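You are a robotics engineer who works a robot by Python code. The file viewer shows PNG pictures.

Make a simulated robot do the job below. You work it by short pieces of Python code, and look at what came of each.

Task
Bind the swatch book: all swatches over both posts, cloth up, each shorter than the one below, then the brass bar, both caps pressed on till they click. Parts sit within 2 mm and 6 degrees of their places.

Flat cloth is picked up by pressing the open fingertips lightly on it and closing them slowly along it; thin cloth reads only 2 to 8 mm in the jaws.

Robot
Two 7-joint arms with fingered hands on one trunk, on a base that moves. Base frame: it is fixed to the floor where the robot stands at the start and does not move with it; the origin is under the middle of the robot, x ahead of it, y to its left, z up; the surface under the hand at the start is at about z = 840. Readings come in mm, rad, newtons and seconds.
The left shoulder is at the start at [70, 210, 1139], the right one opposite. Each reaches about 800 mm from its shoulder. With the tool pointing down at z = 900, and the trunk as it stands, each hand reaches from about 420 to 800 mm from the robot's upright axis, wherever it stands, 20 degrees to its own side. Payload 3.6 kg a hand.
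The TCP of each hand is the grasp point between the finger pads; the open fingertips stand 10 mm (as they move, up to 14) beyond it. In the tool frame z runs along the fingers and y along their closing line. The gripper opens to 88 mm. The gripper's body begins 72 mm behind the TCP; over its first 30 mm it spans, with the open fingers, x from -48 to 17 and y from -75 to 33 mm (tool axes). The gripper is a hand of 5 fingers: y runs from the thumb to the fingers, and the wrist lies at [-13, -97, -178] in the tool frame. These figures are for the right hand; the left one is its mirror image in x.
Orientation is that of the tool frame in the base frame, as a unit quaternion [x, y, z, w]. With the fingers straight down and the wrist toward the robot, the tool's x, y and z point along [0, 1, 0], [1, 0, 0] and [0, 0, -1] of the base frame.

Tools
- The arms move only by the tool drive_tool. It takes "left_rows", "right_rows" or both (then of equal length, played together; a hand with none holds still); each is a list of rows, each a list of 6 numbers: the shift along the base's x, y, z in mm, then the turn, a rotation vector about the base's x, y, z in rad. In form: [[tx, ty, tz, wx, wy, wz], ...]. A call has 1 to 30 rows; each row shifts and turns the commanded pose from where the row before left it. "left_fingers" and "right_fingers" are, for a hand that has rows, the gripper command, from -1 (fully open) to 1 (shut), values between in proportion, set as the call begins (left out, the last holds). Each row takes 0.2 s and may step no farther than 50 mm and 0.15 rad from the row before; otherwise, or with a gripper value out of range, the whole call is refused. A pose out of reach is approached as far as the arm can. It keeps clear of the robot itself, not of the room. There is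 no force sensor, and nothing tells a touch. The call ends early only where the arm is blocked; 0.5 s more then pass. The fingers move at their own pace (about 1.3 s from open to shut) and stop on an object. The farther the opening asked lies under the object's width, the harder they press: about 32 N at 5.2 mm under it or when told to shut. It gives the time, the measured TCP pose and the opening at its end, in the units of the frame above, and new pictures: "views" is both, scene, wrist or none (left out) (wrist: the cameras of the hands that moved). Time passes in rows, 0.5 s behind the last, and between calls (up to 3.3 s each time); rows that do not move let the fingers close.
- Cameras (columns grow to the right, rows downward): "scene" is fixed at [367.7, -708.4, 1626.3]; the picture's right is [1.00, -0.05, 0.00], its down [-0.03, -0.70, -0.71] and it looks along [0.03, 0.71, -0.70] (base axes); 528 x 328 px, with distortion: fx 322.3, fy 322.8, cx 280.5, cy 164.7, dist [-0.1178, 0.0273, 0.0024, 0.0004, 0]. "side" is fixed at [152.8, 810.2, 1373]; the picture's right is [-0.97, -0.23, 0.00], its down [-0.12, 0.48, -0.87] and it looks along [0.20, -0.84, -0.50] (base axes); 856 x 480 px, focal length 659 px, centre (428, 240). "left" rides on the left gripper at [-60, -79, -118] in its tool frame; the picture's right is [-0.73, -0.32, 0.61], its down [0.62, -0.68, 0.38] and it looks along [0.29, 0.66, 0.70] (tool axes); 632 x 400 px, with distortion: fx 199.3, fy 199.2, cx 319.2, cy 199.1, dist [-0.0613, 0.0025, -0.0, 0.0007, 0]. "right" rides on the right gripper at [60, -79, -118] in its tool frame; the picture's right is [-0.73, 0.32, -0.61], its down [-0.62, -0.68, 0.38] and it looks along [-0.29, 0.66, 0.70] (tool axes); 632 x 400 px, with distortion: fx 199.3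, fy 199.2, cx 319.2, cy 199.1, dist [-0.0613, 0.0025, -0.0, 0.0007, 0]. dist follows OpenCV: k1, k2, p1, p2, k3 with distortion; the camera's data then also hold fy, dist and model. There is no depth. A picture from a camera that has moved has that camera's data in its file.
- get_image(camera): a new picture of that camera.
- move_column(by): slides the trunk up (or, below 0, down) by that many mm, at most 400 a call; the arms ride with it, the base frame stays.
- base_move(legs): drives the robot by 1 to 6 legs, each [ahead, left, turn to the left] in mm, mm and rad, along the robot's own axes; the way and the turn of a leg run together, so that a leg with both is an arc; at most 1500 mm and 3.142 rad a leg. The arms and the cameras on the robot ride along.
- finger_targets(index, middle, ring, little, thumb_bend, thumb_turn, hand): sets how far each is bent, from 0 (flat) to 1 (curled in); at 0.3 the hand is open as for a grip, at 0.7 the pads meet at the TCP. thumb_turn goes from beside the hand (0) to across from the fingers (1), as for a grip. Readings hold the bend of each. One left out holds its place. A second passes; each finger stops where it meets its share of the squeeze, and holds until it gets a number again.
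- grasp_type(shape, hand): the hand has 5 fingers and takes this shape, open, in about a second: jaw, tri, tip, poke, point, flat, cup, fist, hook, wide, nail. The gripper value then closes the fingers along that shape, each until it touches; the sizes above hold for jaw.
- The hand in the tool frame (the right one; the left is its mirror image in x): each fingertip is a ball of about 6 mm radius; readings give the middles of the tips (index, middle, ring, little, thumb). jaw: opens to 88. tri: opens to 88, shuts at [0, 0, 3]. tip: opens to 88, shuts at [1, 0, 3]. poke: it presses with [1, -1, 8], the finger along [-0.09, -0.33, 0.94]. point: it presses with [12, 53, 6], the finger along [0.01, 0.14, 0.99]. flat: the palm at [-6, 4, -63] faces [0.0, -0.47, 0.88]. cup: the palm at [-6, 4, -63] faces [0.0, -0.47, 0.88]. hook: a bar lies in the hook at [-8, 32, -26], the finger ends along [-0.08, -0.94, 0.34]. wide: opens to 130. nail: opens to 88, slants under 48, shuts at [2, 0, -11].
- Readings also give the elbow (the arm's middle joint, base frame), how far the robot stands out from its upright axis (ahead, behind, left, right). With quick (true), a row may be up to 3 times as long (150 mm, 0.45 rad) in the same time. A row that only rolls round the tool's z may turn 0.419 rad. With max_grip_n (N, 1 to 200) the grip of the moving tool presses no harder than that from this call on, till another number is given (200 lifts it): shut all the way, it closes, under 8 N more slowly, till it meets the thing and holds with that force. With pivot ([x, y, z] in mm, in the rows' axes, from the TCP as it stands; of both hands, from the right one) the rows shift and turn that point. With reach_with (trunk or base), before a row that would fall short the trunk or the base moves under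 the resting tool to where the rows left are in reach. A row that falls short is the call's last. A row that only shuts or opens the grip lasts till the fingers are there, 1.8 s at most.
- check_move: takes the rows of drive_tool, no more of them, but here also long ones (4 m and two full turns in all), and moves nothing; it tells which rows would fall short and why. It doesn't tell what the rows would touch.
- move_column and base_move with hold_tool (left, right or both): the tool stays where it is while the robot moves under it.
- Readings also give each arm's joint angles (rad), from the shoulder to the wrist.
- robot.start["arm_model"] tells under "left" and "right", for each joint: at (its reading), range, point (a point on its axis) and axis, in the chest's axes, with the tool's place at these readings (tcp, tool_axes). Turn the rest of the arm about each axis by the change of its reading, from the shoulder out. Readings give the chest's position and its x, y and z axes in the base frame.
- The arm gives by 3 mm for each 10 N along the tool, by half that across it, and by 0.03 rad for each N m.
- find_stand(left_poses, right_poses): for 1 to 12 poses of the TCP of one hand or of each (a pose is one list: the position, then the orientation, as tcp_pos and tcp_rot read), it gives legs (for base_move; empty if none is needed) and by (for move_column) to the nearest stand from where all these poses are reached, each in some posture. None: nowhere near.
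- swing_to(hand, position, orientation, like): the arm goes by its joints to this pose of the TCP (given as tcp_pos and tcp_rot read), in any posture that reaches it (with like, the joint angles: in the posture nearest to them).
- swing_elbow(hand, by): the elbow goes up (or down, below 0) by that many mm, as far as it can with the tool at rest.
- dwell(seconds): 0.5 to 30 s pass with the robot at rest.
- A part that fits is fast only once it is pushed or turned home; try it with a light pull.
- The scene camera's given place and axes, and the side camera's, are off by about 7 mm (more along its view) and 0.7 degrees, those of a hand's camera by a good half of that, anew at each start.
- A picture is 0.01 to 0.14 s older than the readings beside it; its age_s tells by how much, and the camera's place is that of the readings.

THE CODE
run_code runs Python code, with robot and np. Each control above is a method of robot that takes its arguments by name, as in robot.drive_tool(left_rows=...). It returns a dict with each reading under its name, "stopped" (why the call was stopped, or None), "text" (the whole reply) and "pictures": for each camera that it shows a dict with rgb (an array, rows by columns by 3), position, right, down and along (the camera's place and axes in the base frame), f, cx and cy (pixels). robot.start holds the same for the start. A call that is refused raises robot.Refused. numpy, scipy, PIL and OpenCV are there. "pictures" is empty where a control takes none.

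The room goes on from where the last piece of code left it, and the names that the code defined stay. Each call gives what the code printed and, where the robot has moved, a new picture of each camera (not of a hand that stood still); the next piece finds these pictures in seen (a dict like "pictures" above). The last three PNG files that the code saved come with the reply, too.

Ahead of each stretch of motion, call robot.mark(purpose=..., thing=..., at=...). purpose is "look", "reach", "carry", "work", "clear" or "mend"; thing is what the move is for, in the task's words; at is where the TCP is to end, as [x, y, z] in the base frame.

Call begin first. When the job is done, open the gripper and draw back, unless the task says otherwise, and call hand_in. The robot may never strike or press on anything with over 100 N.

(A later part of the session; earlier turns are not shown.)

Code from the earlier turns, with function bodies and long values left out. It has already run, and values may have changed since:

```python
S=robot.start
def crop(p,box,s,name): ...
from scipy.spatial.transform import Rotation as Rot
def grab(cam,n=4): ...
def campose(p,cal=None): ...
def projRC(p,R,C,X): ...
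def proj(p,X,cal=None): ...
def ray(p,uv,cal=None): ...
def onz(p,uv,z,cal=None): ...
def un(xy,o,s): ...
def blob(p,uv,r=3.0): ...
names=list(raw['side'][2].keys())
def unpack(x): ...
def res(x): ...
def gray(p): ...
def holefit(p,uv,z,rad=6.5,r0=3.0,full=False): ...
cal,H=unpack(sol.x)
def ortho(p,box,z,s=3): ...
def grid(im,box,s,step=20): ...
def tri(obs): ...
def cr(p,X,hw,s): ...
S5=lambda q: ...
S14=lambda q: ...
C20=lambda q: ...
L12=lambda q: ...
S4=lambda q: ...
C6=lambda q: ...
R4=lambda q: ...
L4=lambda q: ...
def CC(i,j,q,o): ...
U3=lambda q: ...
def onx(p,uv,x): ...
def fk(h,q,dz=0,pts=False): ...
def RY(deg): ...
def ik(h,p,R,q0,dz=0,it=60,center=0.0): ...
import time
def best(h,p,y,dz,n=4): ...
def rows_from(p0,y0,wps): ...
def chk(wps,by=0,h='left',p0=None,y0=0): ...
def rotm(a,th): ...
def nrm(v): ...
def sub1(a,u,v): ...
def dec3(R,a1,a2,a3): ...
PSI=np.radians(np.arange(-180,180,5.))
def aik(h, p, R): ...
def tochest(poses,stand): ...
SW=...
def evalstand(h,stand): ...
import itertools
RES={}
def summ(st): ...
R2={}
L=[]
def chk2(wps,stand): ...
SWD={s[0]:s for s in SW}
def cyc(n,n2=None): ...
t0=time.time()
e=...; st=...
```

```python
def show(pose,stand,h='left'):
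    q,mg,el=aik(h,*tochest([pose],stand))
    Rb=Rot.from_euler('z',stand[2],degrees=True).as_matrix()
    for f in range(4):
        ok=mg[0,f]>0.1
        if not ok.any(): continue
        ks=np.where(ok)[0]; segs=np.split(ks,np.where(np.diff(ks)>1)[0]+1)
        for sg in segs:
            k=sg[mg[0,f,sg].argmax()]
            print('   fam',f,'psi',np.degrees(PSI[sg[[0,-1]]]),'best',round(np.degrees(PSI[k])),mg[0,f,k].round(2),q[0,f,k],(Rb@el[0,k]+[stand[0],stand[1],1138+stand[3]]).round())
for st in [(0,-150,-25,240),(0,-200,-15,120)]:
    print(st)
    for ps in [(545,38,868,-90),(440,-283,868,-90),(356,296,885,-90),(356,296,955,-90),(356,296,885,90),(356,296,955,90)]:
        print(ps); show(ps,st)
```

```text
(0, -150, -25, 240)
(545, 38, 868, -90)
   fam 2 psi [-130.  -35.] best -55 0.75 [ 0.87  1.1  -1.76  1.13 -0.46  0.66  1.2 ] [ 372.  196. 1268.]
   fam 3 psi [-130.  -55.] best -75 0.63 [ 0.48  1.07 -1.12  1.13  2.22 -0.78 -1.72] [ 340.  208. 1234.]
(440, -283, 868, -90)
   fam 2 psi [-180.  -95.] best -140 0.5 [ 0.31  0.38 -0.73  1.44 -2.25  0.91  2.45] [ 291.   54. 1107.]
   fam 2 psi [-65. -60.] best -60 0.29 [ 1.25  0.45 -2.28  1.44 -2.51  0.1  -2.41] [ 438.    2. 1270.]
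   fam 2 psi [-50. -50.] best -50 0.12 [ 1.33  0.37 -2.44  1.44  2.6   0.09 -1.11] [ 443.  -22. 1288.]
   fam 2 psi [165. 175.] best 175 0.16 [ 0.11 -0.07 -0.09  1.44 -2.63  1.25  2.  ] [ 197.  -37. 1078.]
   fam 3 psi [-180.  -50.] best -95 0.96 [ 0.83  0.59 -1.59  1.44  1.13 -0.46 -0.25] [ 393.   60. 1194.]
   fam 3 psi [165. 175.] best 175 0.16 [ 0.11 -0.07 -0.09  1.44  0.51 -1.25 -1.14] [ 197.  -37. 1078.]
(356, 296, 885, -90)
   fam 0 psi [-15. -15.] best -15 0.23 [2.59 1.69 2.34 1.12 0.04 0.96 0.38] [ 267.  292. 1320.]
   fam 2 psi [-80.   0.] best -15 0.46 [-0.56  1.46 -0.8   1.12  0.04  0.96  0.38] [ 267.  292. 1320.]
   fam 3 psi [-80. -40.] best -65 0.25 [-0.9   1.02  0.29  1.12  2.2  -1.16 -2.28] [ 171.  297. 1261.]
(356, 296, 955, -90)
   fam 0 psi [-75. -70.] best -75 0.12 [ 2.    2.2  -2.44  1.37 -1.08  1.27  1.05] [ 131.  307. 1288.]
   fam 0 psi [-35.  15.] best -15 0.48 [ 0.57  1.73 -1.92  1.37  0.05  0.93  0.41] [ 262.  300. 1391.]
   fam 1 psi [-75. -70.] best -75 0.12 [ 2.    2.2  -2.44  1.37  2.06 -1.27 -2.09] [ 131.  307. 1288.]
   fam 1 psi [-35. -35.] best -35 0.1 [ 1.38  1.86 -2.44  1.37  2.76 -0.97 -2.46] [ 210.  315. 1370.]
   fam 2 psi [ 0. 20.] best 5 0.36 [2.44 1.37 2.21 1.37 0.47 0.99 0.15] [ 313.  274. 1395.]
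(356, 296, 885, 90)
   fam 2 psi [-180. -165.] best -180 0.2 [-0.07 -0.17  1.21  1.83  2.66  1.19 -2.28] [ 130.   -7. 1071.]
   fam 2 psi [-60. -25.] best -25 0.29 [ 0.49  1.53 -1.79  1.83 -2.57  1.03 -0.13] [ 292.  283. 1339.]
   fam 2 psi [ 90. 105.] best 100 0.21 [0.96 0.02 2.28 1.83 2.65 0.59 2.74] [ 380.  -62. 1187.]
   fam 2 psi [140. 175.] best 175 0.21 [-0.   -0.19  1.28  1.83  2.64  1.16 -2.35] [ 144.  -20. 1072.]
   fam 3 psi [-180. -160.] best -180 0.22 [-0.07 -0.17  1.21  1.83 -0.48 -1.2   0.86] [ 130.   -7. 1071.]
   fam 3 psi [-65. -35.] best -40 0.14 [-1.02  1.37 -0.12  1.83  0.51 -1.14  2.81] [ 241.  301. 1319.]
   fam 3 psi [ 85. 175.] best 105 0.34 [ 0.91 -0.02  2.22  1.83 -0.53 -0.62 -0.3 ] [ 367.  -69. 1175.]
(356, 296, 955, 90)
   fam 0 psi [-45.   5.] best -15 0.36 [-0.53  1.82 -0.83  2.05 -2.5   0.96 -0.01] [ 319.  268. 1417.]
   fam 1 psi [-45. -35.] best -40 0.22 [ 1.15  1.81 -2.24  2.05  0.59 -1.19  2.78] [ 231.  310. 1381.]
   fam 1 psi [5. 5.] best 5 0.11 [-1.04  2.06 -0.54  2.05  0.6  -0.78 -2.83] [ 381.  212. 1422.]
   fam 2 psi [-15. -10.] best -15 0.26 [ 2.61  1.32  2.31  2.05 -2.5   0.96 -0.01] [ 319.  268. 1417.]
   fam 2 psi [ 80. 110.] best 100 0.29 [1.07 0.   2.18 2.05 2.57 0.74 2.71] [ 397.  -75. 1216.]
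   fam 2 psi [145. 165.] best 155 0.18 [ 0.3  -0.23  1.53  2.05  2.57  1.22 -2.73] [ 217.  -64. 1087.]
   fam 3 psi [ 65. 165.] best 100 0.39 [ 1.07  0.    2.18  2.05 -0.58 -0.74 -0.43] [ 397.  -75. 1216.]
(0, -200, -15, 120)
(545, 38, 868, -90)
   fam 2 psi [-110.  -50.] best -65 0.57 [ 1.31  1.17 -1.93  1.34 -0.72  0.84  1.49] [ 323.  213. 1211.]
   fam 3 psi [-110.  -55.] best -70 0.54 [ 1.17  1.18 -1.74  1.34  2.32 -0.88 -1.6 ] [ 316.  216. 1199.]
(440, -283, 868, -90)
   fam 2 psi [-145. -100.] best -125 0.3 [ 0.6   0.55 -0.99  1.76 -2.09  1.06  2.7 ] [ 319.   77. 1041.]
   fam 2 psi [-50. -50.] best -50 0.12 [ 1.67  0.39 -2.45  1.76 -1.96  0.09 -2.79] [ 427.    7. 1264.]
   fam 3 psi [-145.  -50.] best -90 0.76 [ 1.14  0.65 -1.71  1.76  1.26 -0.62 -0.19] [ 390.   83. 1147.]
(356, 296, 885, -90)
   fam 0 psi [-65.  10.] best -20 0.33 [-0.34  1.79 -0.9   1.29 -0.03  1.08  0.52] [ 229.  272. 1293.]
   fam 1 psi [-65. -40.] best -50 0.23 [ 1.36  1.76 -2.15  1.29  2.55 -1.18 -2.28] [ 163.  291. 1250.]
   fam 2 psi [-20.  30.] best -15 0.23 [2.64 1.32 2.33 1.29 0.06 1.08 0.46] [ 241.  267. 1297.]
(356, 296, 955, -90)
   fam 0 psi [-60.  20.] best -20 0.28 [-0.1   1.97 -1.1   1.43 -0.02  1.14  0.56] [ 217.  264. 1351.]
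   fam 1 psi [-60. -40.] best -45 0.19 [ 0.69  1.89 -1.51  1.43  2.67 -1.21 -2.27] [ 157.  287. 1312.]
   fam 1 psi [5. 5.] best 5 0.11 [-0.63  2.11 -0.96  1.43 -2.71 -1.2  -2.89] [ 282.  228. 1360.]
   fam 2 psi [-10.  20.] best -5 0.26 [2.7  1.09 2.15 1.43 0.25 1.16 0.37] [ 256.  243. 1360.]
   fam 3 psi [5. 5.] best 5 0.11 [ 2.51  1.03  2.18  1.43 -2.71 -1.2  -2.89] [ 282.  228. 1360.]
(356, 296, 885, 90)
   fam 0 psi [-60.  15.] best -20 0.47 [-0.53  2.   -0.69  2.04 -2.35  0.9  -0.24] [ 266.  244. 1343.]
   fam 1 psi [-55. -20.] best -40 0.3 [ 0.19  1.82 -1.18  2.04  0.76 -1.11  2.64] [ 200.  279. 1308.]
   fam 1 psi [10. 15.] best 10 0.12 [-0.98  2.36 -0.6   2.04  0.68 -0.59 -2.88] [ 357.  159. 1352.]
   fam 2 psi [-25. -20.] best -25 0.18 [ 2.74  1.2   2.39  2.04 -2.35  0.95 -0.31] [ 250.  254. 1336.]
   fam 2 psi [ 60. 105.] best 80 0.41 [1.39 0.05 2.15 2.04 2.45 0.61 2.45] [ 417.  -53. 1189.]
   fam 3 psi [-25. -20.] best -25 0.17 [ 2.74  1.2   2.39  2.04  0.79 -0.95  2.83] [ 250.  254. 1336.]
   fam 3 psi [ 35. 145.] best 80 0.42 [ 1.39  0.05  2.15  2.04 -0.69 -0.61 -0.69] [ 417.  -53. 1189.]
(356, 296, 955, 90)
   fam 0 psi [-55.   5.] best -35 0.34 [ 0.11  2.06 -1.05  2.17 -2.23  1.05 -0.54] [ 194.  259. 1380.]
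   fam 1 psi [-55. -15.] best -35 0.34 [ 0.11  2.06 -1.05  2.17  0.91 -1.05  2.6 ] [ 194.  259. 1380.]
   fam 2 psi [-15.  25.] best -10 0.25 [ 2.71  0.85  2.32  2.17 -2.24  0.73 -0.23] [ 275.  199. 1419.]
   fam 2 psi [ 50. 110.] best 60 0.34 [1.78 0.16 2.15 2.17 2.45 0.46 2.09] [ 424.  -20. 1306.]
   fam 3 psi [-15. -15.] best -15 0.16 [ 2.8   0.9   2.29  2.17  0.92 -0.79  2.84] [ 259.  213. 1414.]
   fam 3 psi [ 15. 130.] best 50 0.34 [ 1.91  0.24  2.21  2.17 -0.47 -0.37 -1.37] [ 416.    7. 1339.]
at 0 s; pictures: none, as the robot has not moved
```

```python
def marg(h,poses,stand):
    q,mg,el=aik(h,*tochest(poses,stand))
    mg=np.minimum(mg,np.abs(q[...,1]-np.pi/2)); mg=np.minimum(mg,np.abs(q[...,5])+.1)
    sg=-1 if h=='left' else 1
    mg[:,:,~((sg*PSI>np.radians(-5))&(sg*PSI<np.radians(125)))]=-1
    return mg[:,2:].max(-1)
def ev(h,stand):
    poses=[]
    for n,x,y,xb,rev in SW:
        for yp in (-90,90):
            yb=-yp if rev else yp
            poses+=[(x,y,868,yp),(x,y,890,yp),(xb,296,895,yb),(xb,296,955,yb)]
    return marg(h,poses,stand).reshape(len(SW),2,4,2)
R3={}; t0=time.time()
DZ=(0,90,170,260)
B=[b for b in itertools.product((-60,0,30),(-150,-100,-50,0,50,100,150),(-15,0,15,30)) if not(b[0]==30 and b[2]!=0)]
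for b in B:
    R3[b]={h:np.array([ev(h,b+(dz,)) for dz in DZ]) for h in ('left','right')}  # dz,sw,yaw,pose,fam
print(time.time()-t0)
L=[]
for b in B:
    o=[];o2=[]
    for h in ('left','right'):
        e=R3[b][h]
        o.append(e.min(3).max(2).max(0).max(-1))   # one dz per swatch
        o2.append(np.minimum(e[:,:,:,:2].min(3).max(0),e[:,:,:,2:].min(3).max(0)).max(1).max(-1))  # dz may differ pick/place
    L.append((b,np.maximum(*o).min(),np.maximum(*o2).min(),o,o2))
for k in (1,2):
  for l in sorted(L,key=lambda l:-l[k])[:4]:
    print(l[0],round(l[k],2)); print('   L',l[k+2][0]); print('   R',l[k+2][1])
print('start'); e=R3[(0,0,0)]
for h in e:
    for i,dz in enumerate(DZ): print(h,dz,e[h][i].min(2).max(1).T)
```

```text
41.71518635749817
(-60, -150, -15) 0.12
   L [0.25 0.2  0.24 0.24 0.18 0.13 0.14 0.19 0.23 0.23 0.12 0.12 0.12 0.23 0.12]
   R [-1. -1. -1. -1. -1. -1. -1. -1. -1. -1. -1. -1. -1. -1. -1.]
(0, -150, -15) 0.11
   L [0.23 0.18 0.27 0.28 0.14 0.28 0.29 0.14 0.28 0.28 0.24 0.22 0.21 0.11 0.19]
   R [-1. -1. -1. -1. -1. -1. -1. -1. -1. -1. -1. -1. -1. -1. -1.]
(0, 150, 30) 0.08
   L [-1.   -1.   -1.   -0.31  0.05 -1.   -1.   -1.   -0.44 -1.   -1.   -1.   -1.    0.01 -1.  ]
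   R [0.48 0.16 0.21 0.57 0.12 0.21 0.45 0.24 0.42 0.29 0.15 0.41 0.08 0.12 0.29]
(0, -100, -15) 0.08
   L [0.26 0.15 0.29 0.29 0.12 0.28 0.3  0.08 0.33 0.32 0.21 0.2  0.19 0.11 0.21]
   R [-1. -1. -1. -1. -1. -1. -1. -1. -1. -1. -1. -1. -1. -1. -1.]
(-60, -150, -15) 0.16
   L [0.25 0.2  0.24 0.24 0.18 0.24 0.24 0.19 0.23 0.23 0.16 0.24 0.23 0.23 0.19]
   R [-1. -1. -1. -1. -1. -1. -1. -1. -1. -1. -1. -1. -1. -1. -1.]
(0, -150, 0) 0.12
   L [0.27 0.17 0.3  0.3  0.12 0.3  0.3  0.12 0.35 0.36 0.14 0.38 0.25 0.14 0.35]
   R [-1. -1. -1. -1. -1. -1. -1. -1. -1. -1. -1. -1. -1. -1. -1.]
(0, -150, -15) 0.11
   L [0.23 0.18 0.28 0.28 0.14 0.28 0.29 0.14 0.28 0.28 0.24 0.27 0.26 0.11 0.26]
   R [-1. -1. -1. -1. -1. -1. -1. -1. -1. -1. -1. -1. -1. -1. -1.]
(30, -150, 0) 0.09
   L [0.27 0.15 0.26 0.26 0.1  0.26 0.26 0.09 0.28 0.29 0.13 0.3  0.3  0.11 0.32]
   R [-1. -1. -1. -1. -1. -1. -1. -1. -1. -1. -1. -1. -1. -1. -1.]
start
left 0 [[ 0.09 -0.03  0.08  0.08  0.08 -1.    0.08 -0.16  0.09  0.1  -0.08  0.12 -1.    0.15 -1.  ]
 [ 0.09 -0.03  0.08  0.08  0.02 -1.    0.08 -0.16  0.09  0.1  -0.08  0.12 -1.    0.02 -1.  ]]
left 90 [[ 0.18 -0.02  0.01  0.19  0.07 -1.    0.19 -1.    0.18  0.1  -0.03  0.18 -1.    0.11 -1.  ]
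 [ 0.18 -0.02  0.01  0.19 -0.06 -1.    0.19 -1.    0.18  0.18 -0.03  0.18 -1.   -0.04 -1.  ]]
left 170 [[ 0.27 -0.02 -1.    0.27  0.07 -1.   -1.   -1.    0.29  0.21 -1.   -1.   -1.    0.08 -1.  ]
 [ 0.27 -0.02 -1.    0.27 -0.09 -1.   -1.   -1.    0.29  0.29 -1.   -1.   -1.   -0.02 -1.  ]]
left 260 [[ 0.22 -1.   -1.    0.42  0.09 -1.   -1.   -1.    0.41  0.12 -1.   -1.   -1.    0.07 -1.  ]
 [ 0.22 -1.   -1.    0.42 -0.02 -1.   -1.   -1.    0.41  0.12 -1.   -1.   -1.   -0.02 -1.  ]]
right 0 [[ 0.01 -0.17 -0.05 -0.05 -0.18 -0.05 -0.04 -0.1  -0.01  0.   -1.    0.01  0.02 -0.01  0.05]
 [ 0.11 -0.17  0.11  0.11 -0.18  0.11  0.11 -0.1   0.1   0.1  -1.    0.09  0.09 -0.04  0.09]]
right 90 [[ 0.   -1.   -0.05 -0.05 -0.18 -0.05 -0.05 -0.04 -0.    0.02 -1.    0.04  0.05 -0.01  0.06]
 [ 0.1  -1.    0.09  0.09 -0.18  0.09  0.09 -0.04  0.08  0.07 -1.    0.07  0.07 -0.1   0.06]]
right 170 [[-0.02 -1.    0.02  0.02 -0.23  0.02  0.03  0.02  0.02  0.01 -1.   -1.   -1.   -0.03 -1.  ]
 [ 0.06 -1.    0.04  0.04 -0.23  0.04  0.04  0.02  0.02  0.01 -1.   -1.   -1.   -0.11 -1.  ]]
right 260 [[-0.11 -1.   -1.   -1.   -1.   -1.   -1.   -1.   -1.   -1.   -1.   -1.   -1.   -1.   -1.  ]
 [-0.11 -1.   -1.   -1.   -1.   -1.   -1.   -1.   -1.   -1.   -1.   -1.   -1.   -1.   -1.  ]]
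at 0 s; pictures: none, as the robot has not moved
```

```python
R4={}; t0=time.time()
DZ=(0,80,160,240)
B=[b for b in itertools.product((-60,-20,20),(50,100,150,200,250),(20,30,40,50,60))]
for b in B:
    R4[b]=np.array([ev('right',b+(dz,)) for dz in DZ])
print(time.time()-t0)
L=[]
for b in B:
    e=R4[b]
    o0=e.min(3).max(2).min(1).max(-1)
    o=e.min(3).max(2).max(0).max(-1)
    o2=np.minimum(e[:,:,:,:2].min(3).max(0),e[:,:,:,2:].min(3).max(0)).max(1).max(-1)
    L.append((b,o0.max(),o.min(),o2.min(),o0,o,o2))
for k in (1,2,3):
  print('crit',k)
  for l in sorted(L,key=lambda l:-l[k])[:6]:
    print(l[0],round(l[k],2),l[k+3])
```

```text
26.388041496276855
crit 1
(20, 200, 50) 0.12 [-0.28 -0.16 -0.07  0.12]
(20, 250, 40) 0.11 [-0.26 -0.14 -0.01  0.11]
(20, 150, 40) 0.1 [-0.22 -0.1   0.04  0.1 ]
(-20, 200, 40) 0.1 [-0.16 -0.06  0.05  0.1 ]
(20, 200, 30) 0.1 [-0.1  -0.05  0.08  0.1 ]
(20, 200, 40) 0.1 [-0.2  -0.15 -0.04  0.1 ]
crit 2
(20, 200, 50) 0.12 [0.12 0.14 0.13 0.2  0.13 0.13 0.2  0.23 0.12 0.13 0.18 0.26 0.14 0.14 0.14]
(20, 250, 40) 0.11 [0.18 0.14 0.11 0.22 0.11 0.11 0.2  0.25 0.16 0.16 0.21 0.28 0.12 0.12 0.12]
(20, 200, 30) 0.11 [0.32 0.14 0.14 0.37 0.14 0.12 0.38 0.24 0.29 0.2  0.17 0.43 0.11 0.11 0.23]
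(20, 150, 40) 0.1 [0.24 0.14 0.16 0.34 0.14 0.15 0.37 0.2  0.23 0.13 0.18 0.42 0.12 0.1  0.24]
(20, 50, 40) 0.1 [0.32 0.13 0.19 0.5  0.14 0.43 0.54 0.12 0.33 0.2  0.1  0.56 0.27 0.12 0.45]
(20, 250, 30) 0.1 [0.26 0.14 0.12 0.3  0.14 0.13 0.23 0.33 0.25 0.25 0.18 0.35 0.12 0.11 0.1 ]
crit 3
(20, 200, 50) 0.12 [0.12 0.14 0.13 0.2  0.13 0.13 0.2  0.23 0.13 0.13 0.18 0.26 0.14 0.14 0.14]
(20, 250, 40) 0.11 [0.18 0.14 0.11 0.22 0.11 0.11 0.22 0.25 0.16 0.16 0.21 0.28 0.12 0.12 0.12]
(20, 250, 30) 0.11 [0.26 0.14 0.14 0.3  0.14 0.14 0.24 0.33 0.25 0.25 0.18 0.35 0.12 0.11 0.11]
(20, 250, 20) 0.11 [0.34 0.17 0.16 0.4  0.16 0.16 0.28 0.36 0.45 0.28 0.16 0.38 0.12 0.11 0.11]
(20, 200, 30) 0.11 [0.32 0.14 0.14 0.37 0.14 0.14 0.38 0.24 0.29 0.2  0.17 0.43 0.11 0.11 0.23]
(20, 150, 40) 0.1 [0.24 0.14 0.16 0.34 0.14 0.18 0.37 0.2  0.23 0.13 0.18 0.42 0.12 0.1  0.28]
at 0 s; pictures: none, as the robot has not moved
```

```python
def chkR(wps,stand):
    bx,by,hd,dz=stand; Rb=Rot.from_euler('z',hd,degrees=True).as_matrix()
    w2=[tuple(Rb.T@(np.array(w[:3],float)-[bx,by,dz]))+(w[3]-hd,) for w in wps]
    t=robot.check_move(right_rows=rows_from(S['right_tcp_pos'],0,w2))['text'].split('\n')[0]
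    return 'ok' if t.startswith('every') else t[t.find('row'):t.find('rad')+3].replace(' (1 is at the shoulder)','')
def cycR(n):
    _,x,y,xb,rev=SWD[n]; yp=-90 if rev else 90
    return [(x,y,905,yp),(x,y,868,yp),(x,y,905,yp),(xb,220,955,90),(xb,296,955,90),(xb,296,890,90),(xb,296,955,90)]
t0=time.time()
for st in [(20,200,30,160),(20,200,30,240),(20,250,20,160),(0,150,30,160),(0,250,30,100),(0,350,20,100)]:
    print(st)
    for a,b in [('black','grey'),('grey','brown'),('tan','cream'),('ochre','yellow'),('yellow','orange'),('pink','purple'),('teal','green')]:
        try: print('  ',a,b,chkR(cycR(a)+cycR(b),st))
        except robot.Refused as e: print('  ',a,b,'refused',str(e)[:100])
    if time.time()-t0>150: break
```

```text
(20, 200, 30, 160)
   black grey row 8, 9, 10, 11 (row 8: joint 3, 6 at its end; short by 157.0 mm and 1.501 rad
   grey brown row 1, 2, 3, 4, 5, 6, 7, 8, 12, 13, 14 (row 1: joint 1, 7 at its end; short by 38.0 mm and 0.209 rad
   tan cream row 8, 9, 10, 11 (row 8: joint 3, 4, 6 at its end; short by 131.0 mm and 1.972 rad
   ochre yellow row 4 (row 4: joint 5 at its end; short by 458.0 mm and 0.0 rad
   yellow orange row 8, 9, 10, 11 (row 8: joint 4 at its end; short by 569.0 mm and 2.775 rad
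   pink purple ok
   teal green row 1, 2, 3, 8, 9, 10, 11 (row 1: joint 5 at its end; short by 74.0 mm and 0.122 rad
(20, 200, 30, 240)
   black grey row 8, 9, 10, 11 (row 8: the arm would meet the robot's body; short by 80.0 mm and 0.75 rad
   grey brown row 1, 2, 3, 4, 5, 6, 7, 8, 9, 10, 11, 12, 13, 14 (row 1: joint 1, 2, 7 at its end; short by 114.0 mm and 0.524 rad
   tan cream row 8, 9, 10, 11 (row 8: the arm would meet the robot's body; short by 70.0 mm and 1.03 rad
   ochre yellow row 1, 2, 3 (row 1: joint 6 at its end; short by 20.0 mm and 0.035 rad
   yellow orange ok
   pink purple row 8, 9, 10, 11 (row 8: the arm would meet the robot's body; short by 79.0 mm and 0.82 rad
   teal green row 1, 2, 3, 4, 8, 9, 10, 11 (row 1: joint 6 at its end; short by 78.0 mm and 0.14 rad
(20, 250, 20, 160)
   black grey ok
   grey brown row 1, 2, 3, 4, 5, 6, 7, 8, 9 (row 1: joint 1, 2 at its end; short by 42.0 mm and 0.209 rad
   tan cream row 8, 9, 10, 11 (row 8: joint 4, 6 at its end; short by 136.0 mm and 2.025 rad
   ochre yellow row 1, 2, 3 (row 1: joint 5, 6 at its end; short by 21.0 mm and 0.052 rad
   yellow orange row 8 (row 8: joint 4 at its end; short by 528.0 mm and 2.583 rad
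   pink purple ok
   teal green row 1, 2, 3, 4, 8, 9, 10, 11 (row 1: joint 6 at its end; short by 87.0 mm and 0.192 rad
(0, 150, 30, 160)
   black grey row 9 (row 9: joint 6, 7 at its end; short by 37.0 mm and 0.017 rad
   grey brown row 1, 2, 3, 4, 5, 6, 7, 8, 11, 12, 13, 14 (row 1: joint 1, 2 at its end; short by 49.0 mm and 0.279 rad
   tan cream row 8, 9, 10, 11 (row 8: joint 3, 6, 7 at its end; short by 84.0 mm and 1.257 rad
   ochre yellow ok
   yellow orange row 8, 11 (row 8: joint 4 at its end; short by 502.0 mm and 2.443 rad
   pink purple ok
   teal green row 1, 2, 3, 8, 9, 10, 11 (row 1: joint 5, 6 at its end; short by 22.0 mm and 0.035 rad
(0, 250, 30, 100)
   black grey row 4, 5, 6, 7, 8, 9, 10, 11, 12, 13, 14 (row 4: joint 4 at its end; short by 74.0 mm and 0.0 rad
   grey brown row 4, 5, 6, 7, 8, 9, 10, 11, 12 (row 4: joint 4 at its end; short by 158.0 mm and 1.815 rad
   tan cream row 4, 5, 8, 9, 10, 11, 12 (row 4: joint 4 at its end; short by 33.0 mm and 0.0 rad
   ochre yellow row 1, 2, 3, 4, 5, 11, 12 (row 1: joint 6 at its end; short by 30.0 mm and 0.052 rad
   yellow orange row 4, 5, 8, 9, 10, 11 (row 4: joint 4 at its end; short by 24.0 mm and 0.0 rad
   pink purple ok
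   teal green row 1, 2, 3, 4, 8, 9, 10, 11 (row 1: joint 6 at its end; short by 96.0 mm and 0.157 rad
(0, 350, 20, 100)
   black grey row 5, 7, 8 (row 5: joint 4 at its end; short by 48.0 mm and 0.0 rad
   grey brown row 8, 9, 10, 11 (row 8: joint 6 at its end; short by 98.0 mm and 0.0 rad
   tan cream row 8, 9, 10, 11 (row 8: joint 4 at its end; short by 198.0 mm and 2.932 rad
   ochre yellow row 1, 2, 3, 4, 8, 9, 10 (row 1: joint 6 at its end; short by 114.0 mm and 0.262 rad
   yellow orange row 1, 2, 3, 8 (row 1: joint 6 at its end; short by 19.0 mm and 0.052 rad
   pink purple row 1, 2, 3 (row 1: joint 5, 6 at its end; short by 13.0 mm and 0.035 rad
   teal green row 1, 2, 3, 4, 8, 9, 10, 11 (row 1: joint 6 at its end; short by 175.0 mm and 0.349 rad
at 0 s; pictures: scene, side
```

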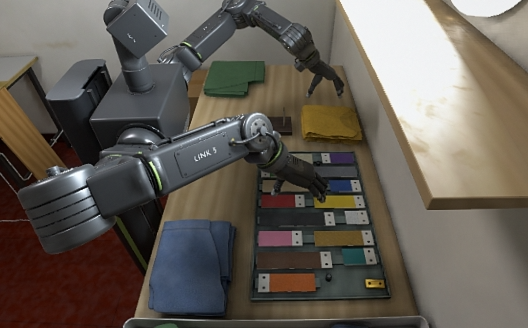

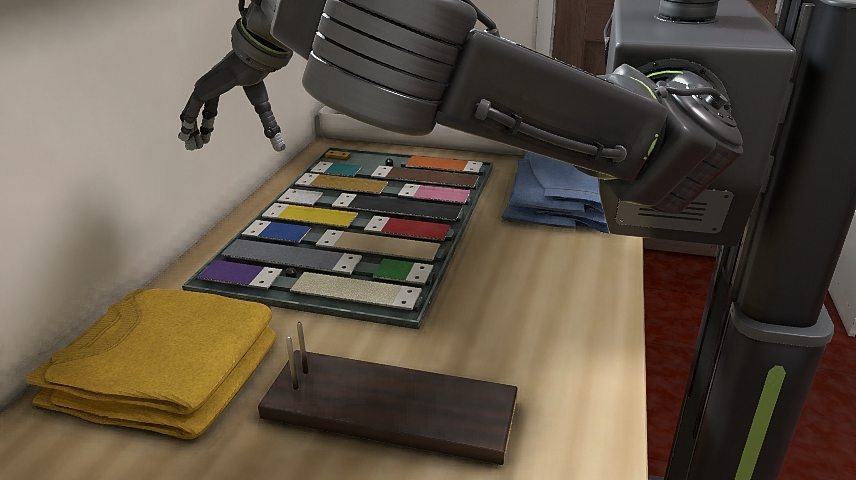

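```python
def wpath(a,b,n=4,bul=0,k=1.0):
    a=np.array(a,float); b=np.array(b,float)
    off=lambda y:k*97*np.array([np.cos(np.radians(y)),np.sin(np.radians(y)),0,0])
    if abs(a[3]-b[3])<20 and bul==0: return [tuple(b)]
    out=[]
    for s in np.arange(1,n+1)/n:
        w=a+(b-a)*s; w=w-((1-s)*off(a[3])+s*off(b[3]))+off(w[3]); w[0]+=bul*np.sin(np.pi*s); out.append(tuple(w))
    return out
def seqL(ns,start=None):
    w=[]; cur=start
    for n in ns:
        _,x,y,xb,rev=SWD[n]; yb=90 if rev else -90
        if cur is None: w+=[(x,y,905,-90)]
        else: w+=wpath(cur,(x,y,905,-90))
        w+=[(x,y,868,-90),(x,y,905,-90)]+wpath((x,y,905,-90),(xb,296,955,yb))+[(xb,296,890,yb),(xb,296,950,yb)]
        cur=(xb,296,950,yb)
    return w
def shortt(t): return t.replace(' (1 is at the shoulder)','').replace(' at its end','')[:70]
PAIRS=[('black','grey'),('grey','brown'),('tan','cream'),('cream','ochre'),('yellow','orange'),('orange','red'),('pink','purple'),('purple','blue'),('teal','green'),('green','white')]
R5={}
def runstands(sts,tmax=170):
    t0=time.time()
    for st in sts:
        if st in R5: continue
        o=[]
        for pr in PAIRS:
            try: o.append(shortt(chk2(seqL(pr),st)))
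            except robot.Refused as e: o.append('ref '+str(e)[:40])
        R5[st]=o; print(st,sum(x=='ok' for x in o),[(pr[0],x) for pr,x in zip(PAIRS,o) if x!='ok'][:4])
        if time.time()-t0>tmax: break
runstands([(0,by,hd,dz) for dz in (120,170) for hd in (-15,-25,-5) for by in (-200,-160)])
```

```text
(0, -200, -15, 120) 10 []
(0, -160, -15, 120) 10 []
(0, -200, -25, 120) 9 [('tan', 'row 14, 15 (row 14: joint 1, 2, 5; short by 49.0 mm and 0.0 rad')]
(0, -160, -25, 120) 10 []
(0, -200, -5, 120) 3 [('grey', 'row 12, 13, 14, 15, 16 (row 12: joint 1, 2; short by 84.0 mm and 0.384'), ('cream', 'row 12, 13, 14, 15, 16 (row 12: joint 1, 2; short by 92.0 mm and 0.471'), ('yellow', 'row 13, 14, 15 (row 13: joint 3, 6; short by 87.0 mm and 0.436 rad'), ('orange', 'row 7, 8 (row 7: joint 3, 6; short by 94.0 mm and 0.454 rad')]
(0, -160, -5, 120) 0 [('black', 'row 13, 14, 15 (row 13: joint 6; short by 73.0 mm and 0.454 rad'), ('grey', 'row 7, 8, 9, 10, 12, 13, 14, 15, 16 (row 7: joint 6; short by 73.0 mm '), ('tan', 'row 13 (row 13: joint 6; short by 50.0 mm and 0.419 rad'), ('cream', 'row 7, 12, 13, 14, 15, 16 (row 7: joint 6; short by 50.0 mm and 0.419 ')]
(0, -200, -15, 170) 10 []
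(0, -160, -15, 170) 10 []
(0, -200, -25, 170) 4 [('tan', 'row 13, 14, 15 (row 13: joint 1, 5; short by 67.0 mm and 0.576 rad'), ('cream', 'row 7, 8, 9, 10, 11, 12, 13, 14, 15, 16 (row 7: joint 1, 5; short by 6'), ('orange', 'row 17 (row 17: joint 3, 5; short by 10.0 mm and 0.0 rad'), ('purple', 'row 17 (row 17: joint 3, 5; short by 13.0 mm and 0.0 rad')]
(0, -160, -25, 170) 8 [('tan', 'row 13, 14, 15 (row 13: joint 1, 5; short by 90.0 mm and 0.785 rad'), ('cream', 'row 7, 8, 9, 10, 11, 12, 13, 14, 15, 16 (row 7: joint 1, 5; short by 9')]
(0, -200, -5, 170) 5 [('yellow', 'row 13 (row 13: joint 3, 6; short by 9.0 mm and 0.052 rad'), ('orange', 'row 7 (row 7: joint 3, 6; short by 13.0 mm and 0.07 rad'), ('pink', 'row 7, 8, 9 (row 7: joint 6; short by 11.0 mm and 0.0 rad'), ('purple', 'row 1, 2, 3 (row 1: joint 6; short by 8.0 mm and 0.035 rad')]
(0, -160, -5, 170) 0 [('black', 'row 13, 15 (row 13: joint 3, 6; short by 30.0 mm and 0.192 rad'), ('grey', 'row 7, 9, 10 (row 7: joint 3, 6; short by 32.0 mm and 0.209 rad'), ('tan', 'row 13, 15 (row 13: joint 6; short by 28.0 mm and 0.244 rad'), ('cream', 'row 7, 9, 10 (row 7: joint 6; short by 29.0 mm and 0.262 rad')]
at 0 s; pictures: scene, side
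```

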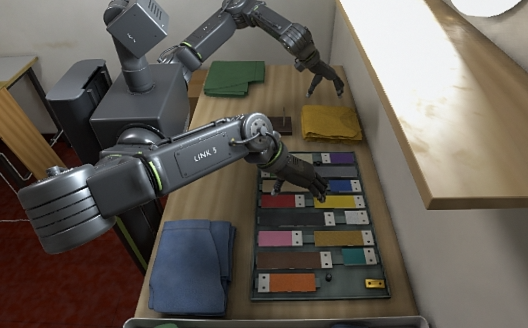

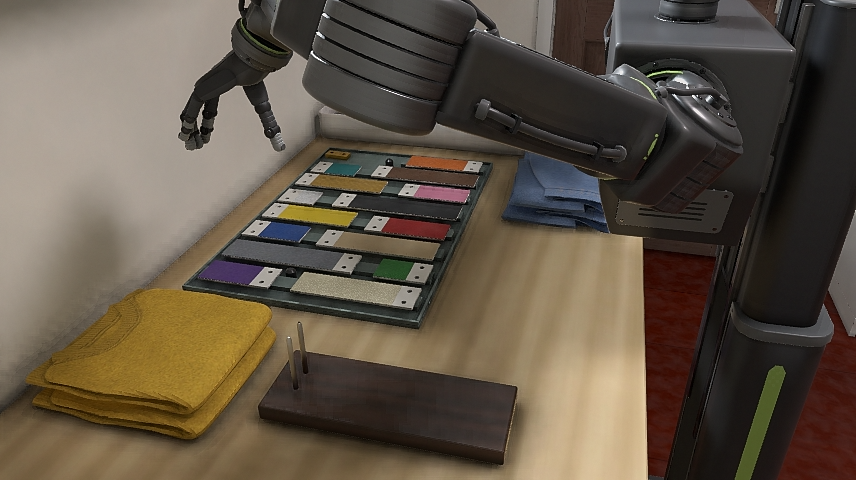

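```python
SWD['black']=('black',460,-152,352,0)
runstands([(0,-180,-18,130),(28,-180,-18,130),(-28,-180,-18,130),(0,-180,-18,100)])
for st in [(0,-180,-18,130),(28,-180,-18,130)]:
    for nm,pk,yp,yb in [('barEnds',(628,-357),-5,-90),('barEnds',(628,-357),-5,90),('barSide',(628,-357),-95,0),('barSide',(628,-357),85,0),('cap2',(512,-332),0,0),('cap1',(537,80),-90,0),('cap1',(537,80),0,0)]:
        w=[(395,296,950,-90)]+wpath((395,296,950,-90),(*pk,905,yp))+[(*pk,860,yp),(*pk,905,yp)]+wpath((*pk,905,yp),(430,296,960,yb))+[(430,296,925,yb)]
        print(st,nm,yp,yb,shortt(chk2(w,st)))
```

```text
(0, -180, -18, 130) 10 []
(28, -180, -18, 130) 10 []
(-28, -180, -18, 130) 10 []
(0, -180, -18, 100) 10 []
(0, -180, -18, 130) barEnds -5 -90 ok
(0, -180, -18, 130) barEnds -5 90 row 10, 11, 12 (row 10: joint 3, 6; short by 44.0 mm and 0.105 rad
(0, -180, -18, 130) barSide -95 0 row 2, 3, 4 (row 2: the arm is stretched; short by 5.0 mm and 0.0 rad
(0, -180, -18, 130) barSide 85 0 row 5, 6, 7, 8 (row 5: joint 3, 6; short by 80.0 mm and 0.349 rad
(0, -180, -18, 130) cap2 0 0 ok
(0, -180, -18, 130) cap1 -90 0 ok
(0, -180, -18, 130) cap1 0 0 ok
(28, -180, -18, 130) barEnds -5 -90 ok
(28, -180, -18, 130) barEnds -5 90 row 10, 11, 12 (row 10: joint 3, 6; short by 94.0 mm and 0.227 rad
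(28, -180, -18, 130) barSide -95 0 ok
(28, -180, -18, 130) barSide 85 0 row 5, 6, 7, 8 (row 5: joint 3, 6; short by 71.0 mm and 0.314 rad
(28, -180, -18, 130) cap2 0 0 ok
(28, -180, -18, 130) cap1 -90 0 ok
(28, -180, -18, 130) cap1 0 0 ok
at 0 s; pictures: scene, side
```

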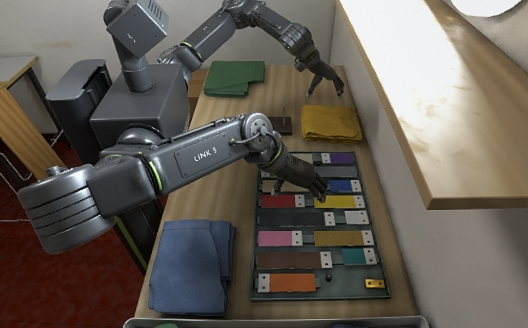

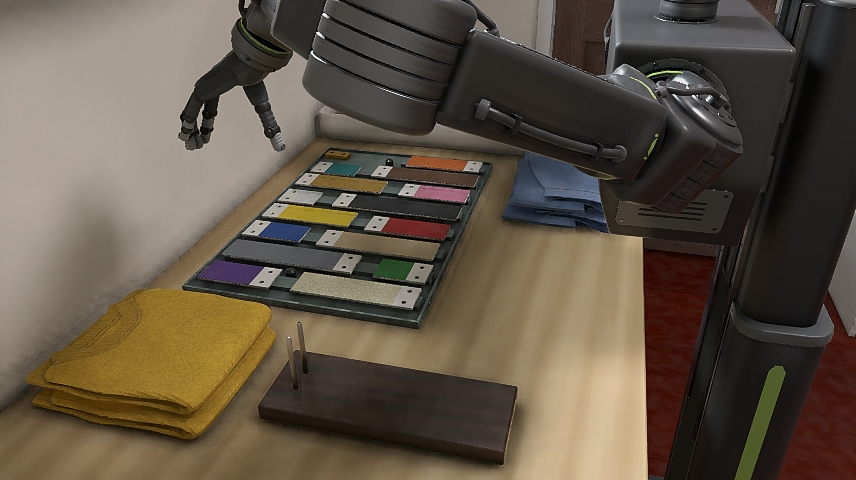

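```python
LOG=[]
def brief(r):
    print('t',r['t'],'stopped',r['stopped'],'L',r['left_tcp_pos'],r['left_tcp_rot'],'w',r['left_gripper_width'],'q',np.array(r['left_joint angles']),'elbow',r['left_elbow'],'chest',r['chest position'],'base',r['robot x, y, heading'])
robot.mark(purpose='reach',thing='black swatch (the longest)',at=[460,-152,868])
r=robot.base_move(legs=[[33,-180,float(np.radians(-18))]]); LOG.append(r); last=r
print(r['text'])
B1={c:grab(c,3) for c in ['left','right','side','scene']}
for c in B1: print(c,B1[c]['position'])
```

```text
t: 2.0
left_tcp_pos: [570.7, -214.9, 1082.8]
left_tcp_rot: [0.81, 0.587, 0.001, -0.001]
left_gripper_width: 87.7
left_shape: jaw
left_bend: [0.3, 0.3, 0.3, 0.3, 0.3, 0.97]
left_fingertips: [[-5.2, 48.9, 2.3], [8.6, 49.5, 3.6], [23.0, 49.6, -0.1], [35.2, 48.3, -15.6], [0.5, -50.7, 1.7]]
left_joint angles: [2.157, 0.75, -1.918, 1.874, 1.405, -1.216, 1.161]
left_elbow: [392.7, 108.2, 1267.8]
right_tcp_pos: [333.3, -567.5, 1098.7]
right_tcp_rot: [0.809, 0.587, 0.001, -0.002]
right_gripper_width: 87.7
right_shape: jaw
right_bend: [0.3, 0.3, 0.3, 0.3, 0.3, 0.97]
right_fingertips: [[4.8, 49.4, 2.4], [-9.0, 49.8, 3.3], [-23.1, 50.1, -0.1], [-36.6, 48.0, -16.5], [-0.5, -49.7, 0.7]]
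right_joint angles: [-0.079, 2.155, 0.372, 2.279, 1.642, -0.967, 1.002]
right_elbow: [-36.0, -654.5, 1316.1]
trunk travel left (down, up): [-675.0, 265.0]
robot x, y, heading: [5.1, -185.1, -0.317]
stands out: [612.0, 267.0, 469.0, 541.0]
chest position: [5.5, -187.1, 1138.7]
chest axes: [[0.9506, -0.3103, -0.0025], [0.3103, 0.9506, 0.0021], [0.0017, -0.0027, 1.0]]
left [ 476.9 -247.1 1200.7]
right [ 276.4 -487.3 1215.8]
side [ 152.8  810.2 1373. ]
scene [ 367.7 -708.4 1626.3]
at 2 s; pictures: scene, right, left, side
```

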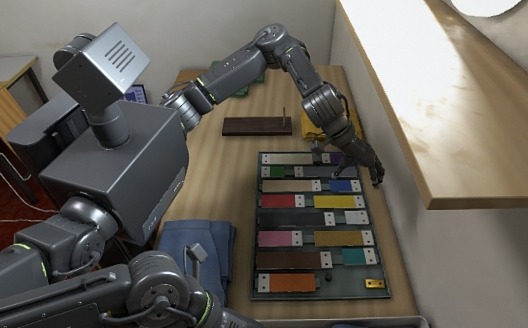

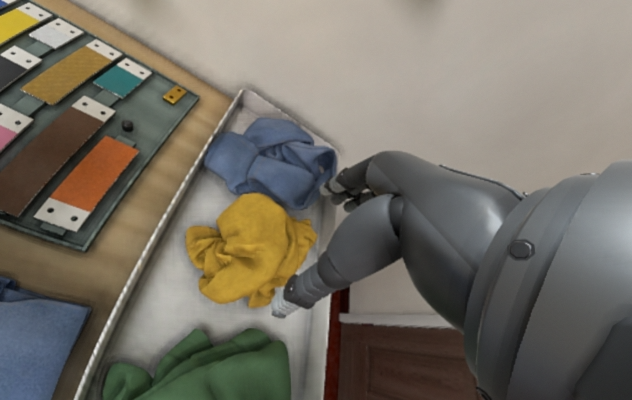

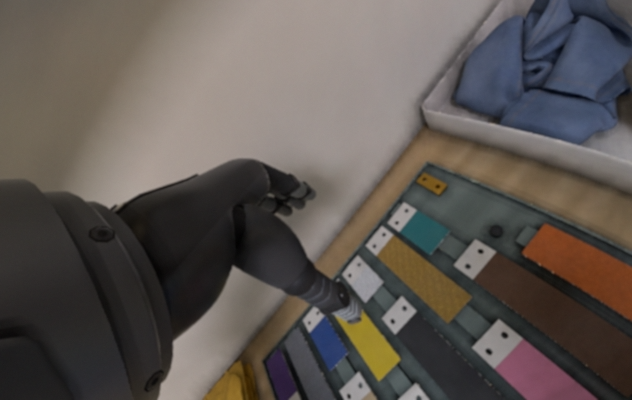

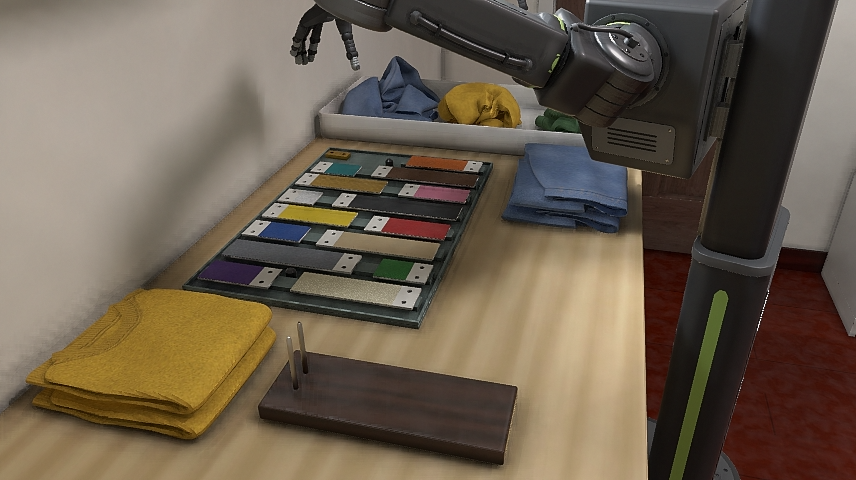

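```python
HW={n:H[n].copy() for n in names}
def detect(p,ns,tol=3.0,verbose=False):
    out=[]
    for n in ns:
        for i in (0,1):
            X=HW[n][i]; R,C=campose(p)
            if (X-C)@R[:,2]<20 or np.degrees(np.arccos(nrm(X-C)@R[:,2]))>68: continue
            u0=proj(p,X); h,w=p['rgb'].shape[:2]
            if not(6<u0[0]<w-7 and 6<u0[1]<h-7): continue
            try:
                q=holefit(p,u0,X[2],full=True); q=holefit(p,q[:2],X[2],full=True)
            except Exception as e: continue
            ok=q[2]>95 and q[3]>0.3*q[2] and 2.0<q[4]<3.8 and np.linalg.norm(onz(p,q[:2],X[2])-X)<tol
            if verbose: print(n,i,ok,q,onz(p,q[:2],X[2])-X)
            if ok: out.append((p,n,i,q[:2]))
    return out
sw=[n for n in names if n!='bar']
o1=detect(B1['left'],sw,5,True); o2=detect(B1['right'],sw,5,True); o3=detect(B1['scene'],['cream','green','grey','tan'],5,True)
```

```text
blue 0 False [308.83 322.47 159.74 121.51   1.59   0.9 ] [ 1.57 -2.15  0.  ]
blue 1 False [317.85 312.03 164.83 128.89   1.6    1.5 ] [ 1.75 -4.06  0.  ]
tan 1 True [359.99 385.19 155.37  98.01   2.82   0.77] [ 1.43 -1.32  0.  ]
yellow 0 False [332.46 306.    55.51  23.38   2.03   1.5 ] [-10.71   1.44   0.  ]
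yellow 1 False [340.06 289.46  34.25   5.82   5.     0.15] [-1.81 -3.5   0.  ]
white 0 True [349.33 275.14 158.52 123.22   2.42   0.8 ] [ 1.84 -2.5   0.  ]
white 1 False [358.67 264.29 155.5  123.23   1.5    1.12] [ 1.19 -2.53  0.  ]
black 0 True [392.27 321.03 154.18 131.42   2.56   0.73] [ 1.35 -2.04  0.  ]
black 1 True [404.12 307.98 153.09 118.35   2.65   0.76] [ 1.4  -2.38  0.  ]
ochre 0 True [374.   245.78 152.12  95.76   2.75   0.69] [ 1.08 -2.76  0.  ]
ochre 1 True [383.47 234.25 155.69 108.68   2.6    0.71] [ 0.84 -2.69  0.  ]
pink 0 True [488.48 351.32 140.68 128.08   2.82   0.7 ] [ 1.07 -1.63  0.  ]
pink 1 True [504.26 334.7  131.96 118.89   2.94   0.7 ] [ 0.92 -1.77  0.  ]
teal 0 True [396.37 222.46 153.83 106.04   2.57   0.67] [ 0.81 -2.38  0.  ]
teal 1 True [406.11 210.34 156.07 104.23   2.59   0.76] [ 0.5  -2.52  0.  ]
brown 0 True [467.48 265.99 136.8  115.     2.73   0.74] [ 0.62 -2.3   0.  ]
brown 1 True [480.22 251.01 135.03 125.06   2.64   0.7 ] [ 0.84 -1.92  0.  ]
yellow 0 True [ 27.2    7.74 196.47 121.32   2.85   0.38] [ 1.3  -3.49  0.  ]
yellow 1 True [ 40.42  14.8  194.71 119.18   2.86   0.39] [ 0.98 -3.32  0.  ]
white 0 True [ 57.49  23.75 194.38 112.16   3.08   0.37] [ 1.12 -3.24  0.  ]
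white 1 True [ 71.83  31.6  194.11 117.74   2.97   0.42] [ 0.95 -3.07  0.  ]
black 0 True [ 12.6   52.9  203.83 140.62   2.75   0.43] [ 0.99 -3.41 -0.  ]
black 1 True [ 28.17  60.86 199.69 120.76   3.15   0.45] [ 1.29 -3.07  0.  ]
ochre 0 True [ 96.19  45.13 192.76 113.17   3.02   0.38] [ 0.89 -3.27  0.  ]
ochre 1 True [111.28  53.48 198.83 141.26   2.74   0.52] [ 0.93 -3.17  0.  ]
pink 1 True [ 17.55 122.4  173.56 121.95   3.15   0.41] [ 1.32 -2.94  0.  ]
teal 0 True [126.67  64.17 196.3  121.13   3.1    0.35] [ 1.15 -2.92 -0.  ]
teal 1 True [141.45  72.51 191.9  121.8    3.     0.41] [ 0.78 -2.71  0.  ]
brown 0 True [ 84.35 103.67 178.78 141.77   2.85   0.51] [ 1.21 -2.95  0.  ]
brown 1 True [102.54 112.57 176.79 163.48   2.76   0.52] [ 1.53 -2.81  0.  ]
orange 0 True [ 50.1  209.92 159.79 141.5    3.05   0.45] [ 1.48 -2.69  0.  ]
orange 1 True [ 73.83 218.27 173.08 133.65   3.29   0.44] [ 1.47 -2.63  0.  ]
cream 0 False [265.6  155.54 143.68 241.92   1.5    0.33] [-0.05  0.55  0.  ]
cream 1 False [265.52 160.82 140.09 214.05   1.77   0.27] [0.35 0.78 0.  ]
green 0 True [265.15 168.49 101.27  72.83   3.22   0.2 ] [-0.06 -0.85  0.  ]
green 1 False [264.94 174.27  87.37  56.09   2.89   0.15] [-0.21 -0.75  0.  ]
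grey 0 False [298.18 168.4   91.48 106.17   1.5    0.39] [ 0.26 -0.85  0.  ]
grey 1 False [298.41 173.96 111.15 127.27   1.5    0.84] [-0.28  0.19 -0.  ]
tan 0 True [315.35 181.8  127.49  98.8    3.51   0.15] [-0.51  0.72  0.  ]
tan 1 True [316.19 188.32 128.83 107.09   2.42   0.23] [-0.31 -0.35  0.  ]
at 2 s; pictures: none, as the robot has not moved
```

```python
from scipy.interpolate import PchipInterpolator
def tcp(r=None):
    r=last if r is None else r
    return np.array(r['left_tcp_pos'],float),Rot.from_quat(r['left_tcp_rot']).as_matrix()
def yawof(R): return np.degrees(np.arctan2(R[1,1]-R[0,0],R[0,1]+R[1,0]))
def tiltof(R): return (Rot.from_matrix(R@RY(yawof(R)).T).as_rotvec())
def mkrows(p0,R0,wps,Rend=None,vmax=45,wmax=0.14,vend=None,smooth=True,nmin=1):
    # wps: (x,y,z,yaw); Rend: exact final orientation (tilt is blended in)
    W=np.array([list(p0)+[yawof(R0)]]+[list(w) for w in wps],float)
    d=np.maximum(np.linalg.norm(np.diff(W[:,:3],axis=0),axis=1)/vmax,np.abs(np.radians(np.diff(W[:,3])))/wmax)+1e-4
    s=np.r_[0,np.cumsum(d)]
    g=np.linspace(0,s[-1],400)
    D=PchipInterpolator(s,W)(g) if smooth and len(W)>2 else np.stack([np.interp(g,s,W[:,k]) for k in range(4)],1)
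    dd=np.maximum(np.linalg.norm(np.diff(D[:,:3],axis=0),axis=1)/vmax,np.abs(np.radians(np.diff(D[:,3])))/wmax)+1e-9
    c=np.r_[0,np.cumsum(dd)]; T=c[-1]
    n=max(nmin,int(np.ceil(T)))
    while True:
        k=np.arange(n); v=np.minimum(1,np.minimum((k+1)/2.5,(n-k)/3.0))
        if v.sum()>=T or n>=60: break
        n+=1
    u=np.r_[0,np.cumsum(v)]/v.sum()*T
    Q=np.stack([np.interp(u,c,D[:,k]) for k in range(4)],1)
    t0=tiltof(R0); t1=np.zeros(3) if Rend is None else Rot.from_matrix(Rend@RY(W[-1,3]).T).as_rotvec()
    Rs=[Rot.from_rotvec(t0+(t1-t0)*ui/T).as_matrix()@RY(q[3]) for ui,q in zip(u,Q)]
    return [[float(x) for x in np.r_[Q[i+1,:3]-Q[i,:3],Rot.from_matrix(Rs[i+1]@Rs[i].T).as_rotvec()]] for i in range(n)]
def gv(w): return float(np.clip(1-w/44.,-1,1))
def run(rows,w=None,check=True,**kw):
    global last
    if check:
        t=robot.check_move(left_rows=rows[:30])['text'].split('\n')[0]
        if not t.startswith('every'): print('CHECK:',t); raise RuntimeError('check')
    a=dict(left_rows=rows,**kw)
    if w is not None: a['left_fingers']=gv(w)
    last=robot.drive_tool(**a); LOG.append(last)
    p,R=tcp(); print('t',last['t'],last['stopped'],p,'yaw %.2f'%yawof(R),'tilt',np.degrees(tiltof(R))[:2],'w',last['left_gripper_width'],'q',np.array(last['left_joint angles']),'el',np.array(last['left_elbow']).round(),'chest',last['chest position'][2])
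    return last
p,R=tcp(); print(yawof(R),yawof(RY(-92)),yawof(RY(88)))
rows=mkrows(p,R,[(462,-155,925,-92.1)]); print(len(rows))
run(rows,w=53)
print(last['left_fingertips'],last['left_bend'])
V1=grab('left',3)
```

```text
-18.13896213374269 -92.0 88.0
12
t 5.0 None [ 463.2 -152.3  924.6] yaw -92.18 tilt [ 0.11 -0.12] w 53.1 q [ 1.76  1.16 -1.92  2.11  1.85 -0.79 -0.51] el [ 357.  206. 1162.] chest 1141.2
[[-5.0, 32.4, 3.6], [8.9, 32.2, 3.5], [23.4, 33.0, -0.4], [36.3, 34.6, -9.8], [0.5, -32.4, 3.0]] [0.46, 0.47, 0.46, 0.46, 0.45, 0.99]
at 5 s; pictures: scene, left, side
```

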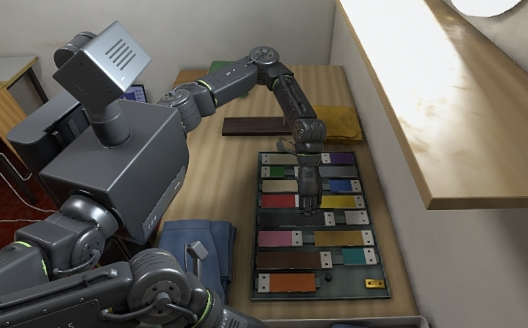

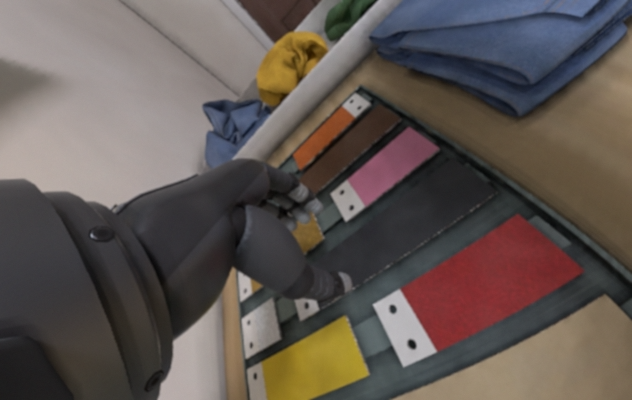

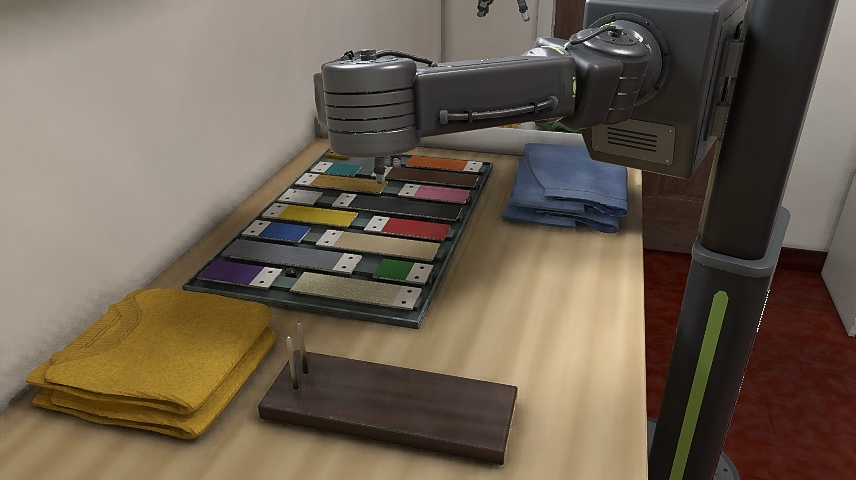

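```python
o4=detect(V1,sw,6,True)
crop(V1,(220,120,520,380),5,'a.png')
V1s=grab('side',3); V1c=grab('scene',3)
crop(V1s,(350,140,420,200),16,'b.png')
crop(V1c,(280,180,340,230),16,'c.png')
```

```text
yellow 1 True [254.84 376.02 110.36  79.61   2.84   0.62] [ 2.06 -1.07  0.  ]
red 0 True [411.56 343.96 164.89 147.63   2.99   0.69] [ 2.23 -0.32  0.  ]
red 1 True [392.45 308.77 166.25 128.4    3.01   0.64] [ 2.36 -0.14  0.  ]
white 0 True [250.9  345.21 137.7   95.79   2.77   0.72] [ 1.85 -0.77  0.  ]
white 1 False [248.42 322.19 160.36 121.46   1.84   0.88] [ 1.36 -1.09  0.  ]
black 0 True [306.05 305.44 118.43  83.5    2.94   0.6 ] [ 2.32 -0.62  0.  ]
black 1 False [306.64 275.58  38.39   5.05   5.     1.38] [-10.13  -1.67   0.  ]
ochre 0 True [244.85 290.55 161.95  86.82   2.54   0.84] [ 1.91 -1.08  0.  ]
ochre 1 False [245.43 269.53  63.91  52.51   3.6    1.5 ] [-4.63 -4.41  0.  ]
pink 0 True [351.06 207.38 141.85 111.74   2.64   0.73] [2.3 0.1 0. ]
pink 1 True [341.54 191.9  133.6  100.36   2.61   0.71] [2.23 0.13 0.  ]
teal 0 False [239.86 257.97  36.7   13.31   5.     1.5 ] [11.34 -1.6   0.  ]
teal 1 False [238.65 246.83  53.56  24.52   5.     1.5 ] [11.9  2.7  0. ]
brown 0 False [294.89 204.86  42.7   56.46   4.09   1.5 ] [-3.2   1.55  0.  ]
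brown 1 False [285.11 193.52  25.72   8.94   4.8    0.39] [ 6.88 -6.56  0.  ]
orange 0 True [358.96 107.4  137.24 111.31   2.18   0.79] [2.81 0.87 0.  ]
orange 1 False [351.23 101.04 150.41 127.67   1.97   0.85] [2.39 1.37 0.  ]
at 5 s; pictures: a.png, b.png, c.png
```

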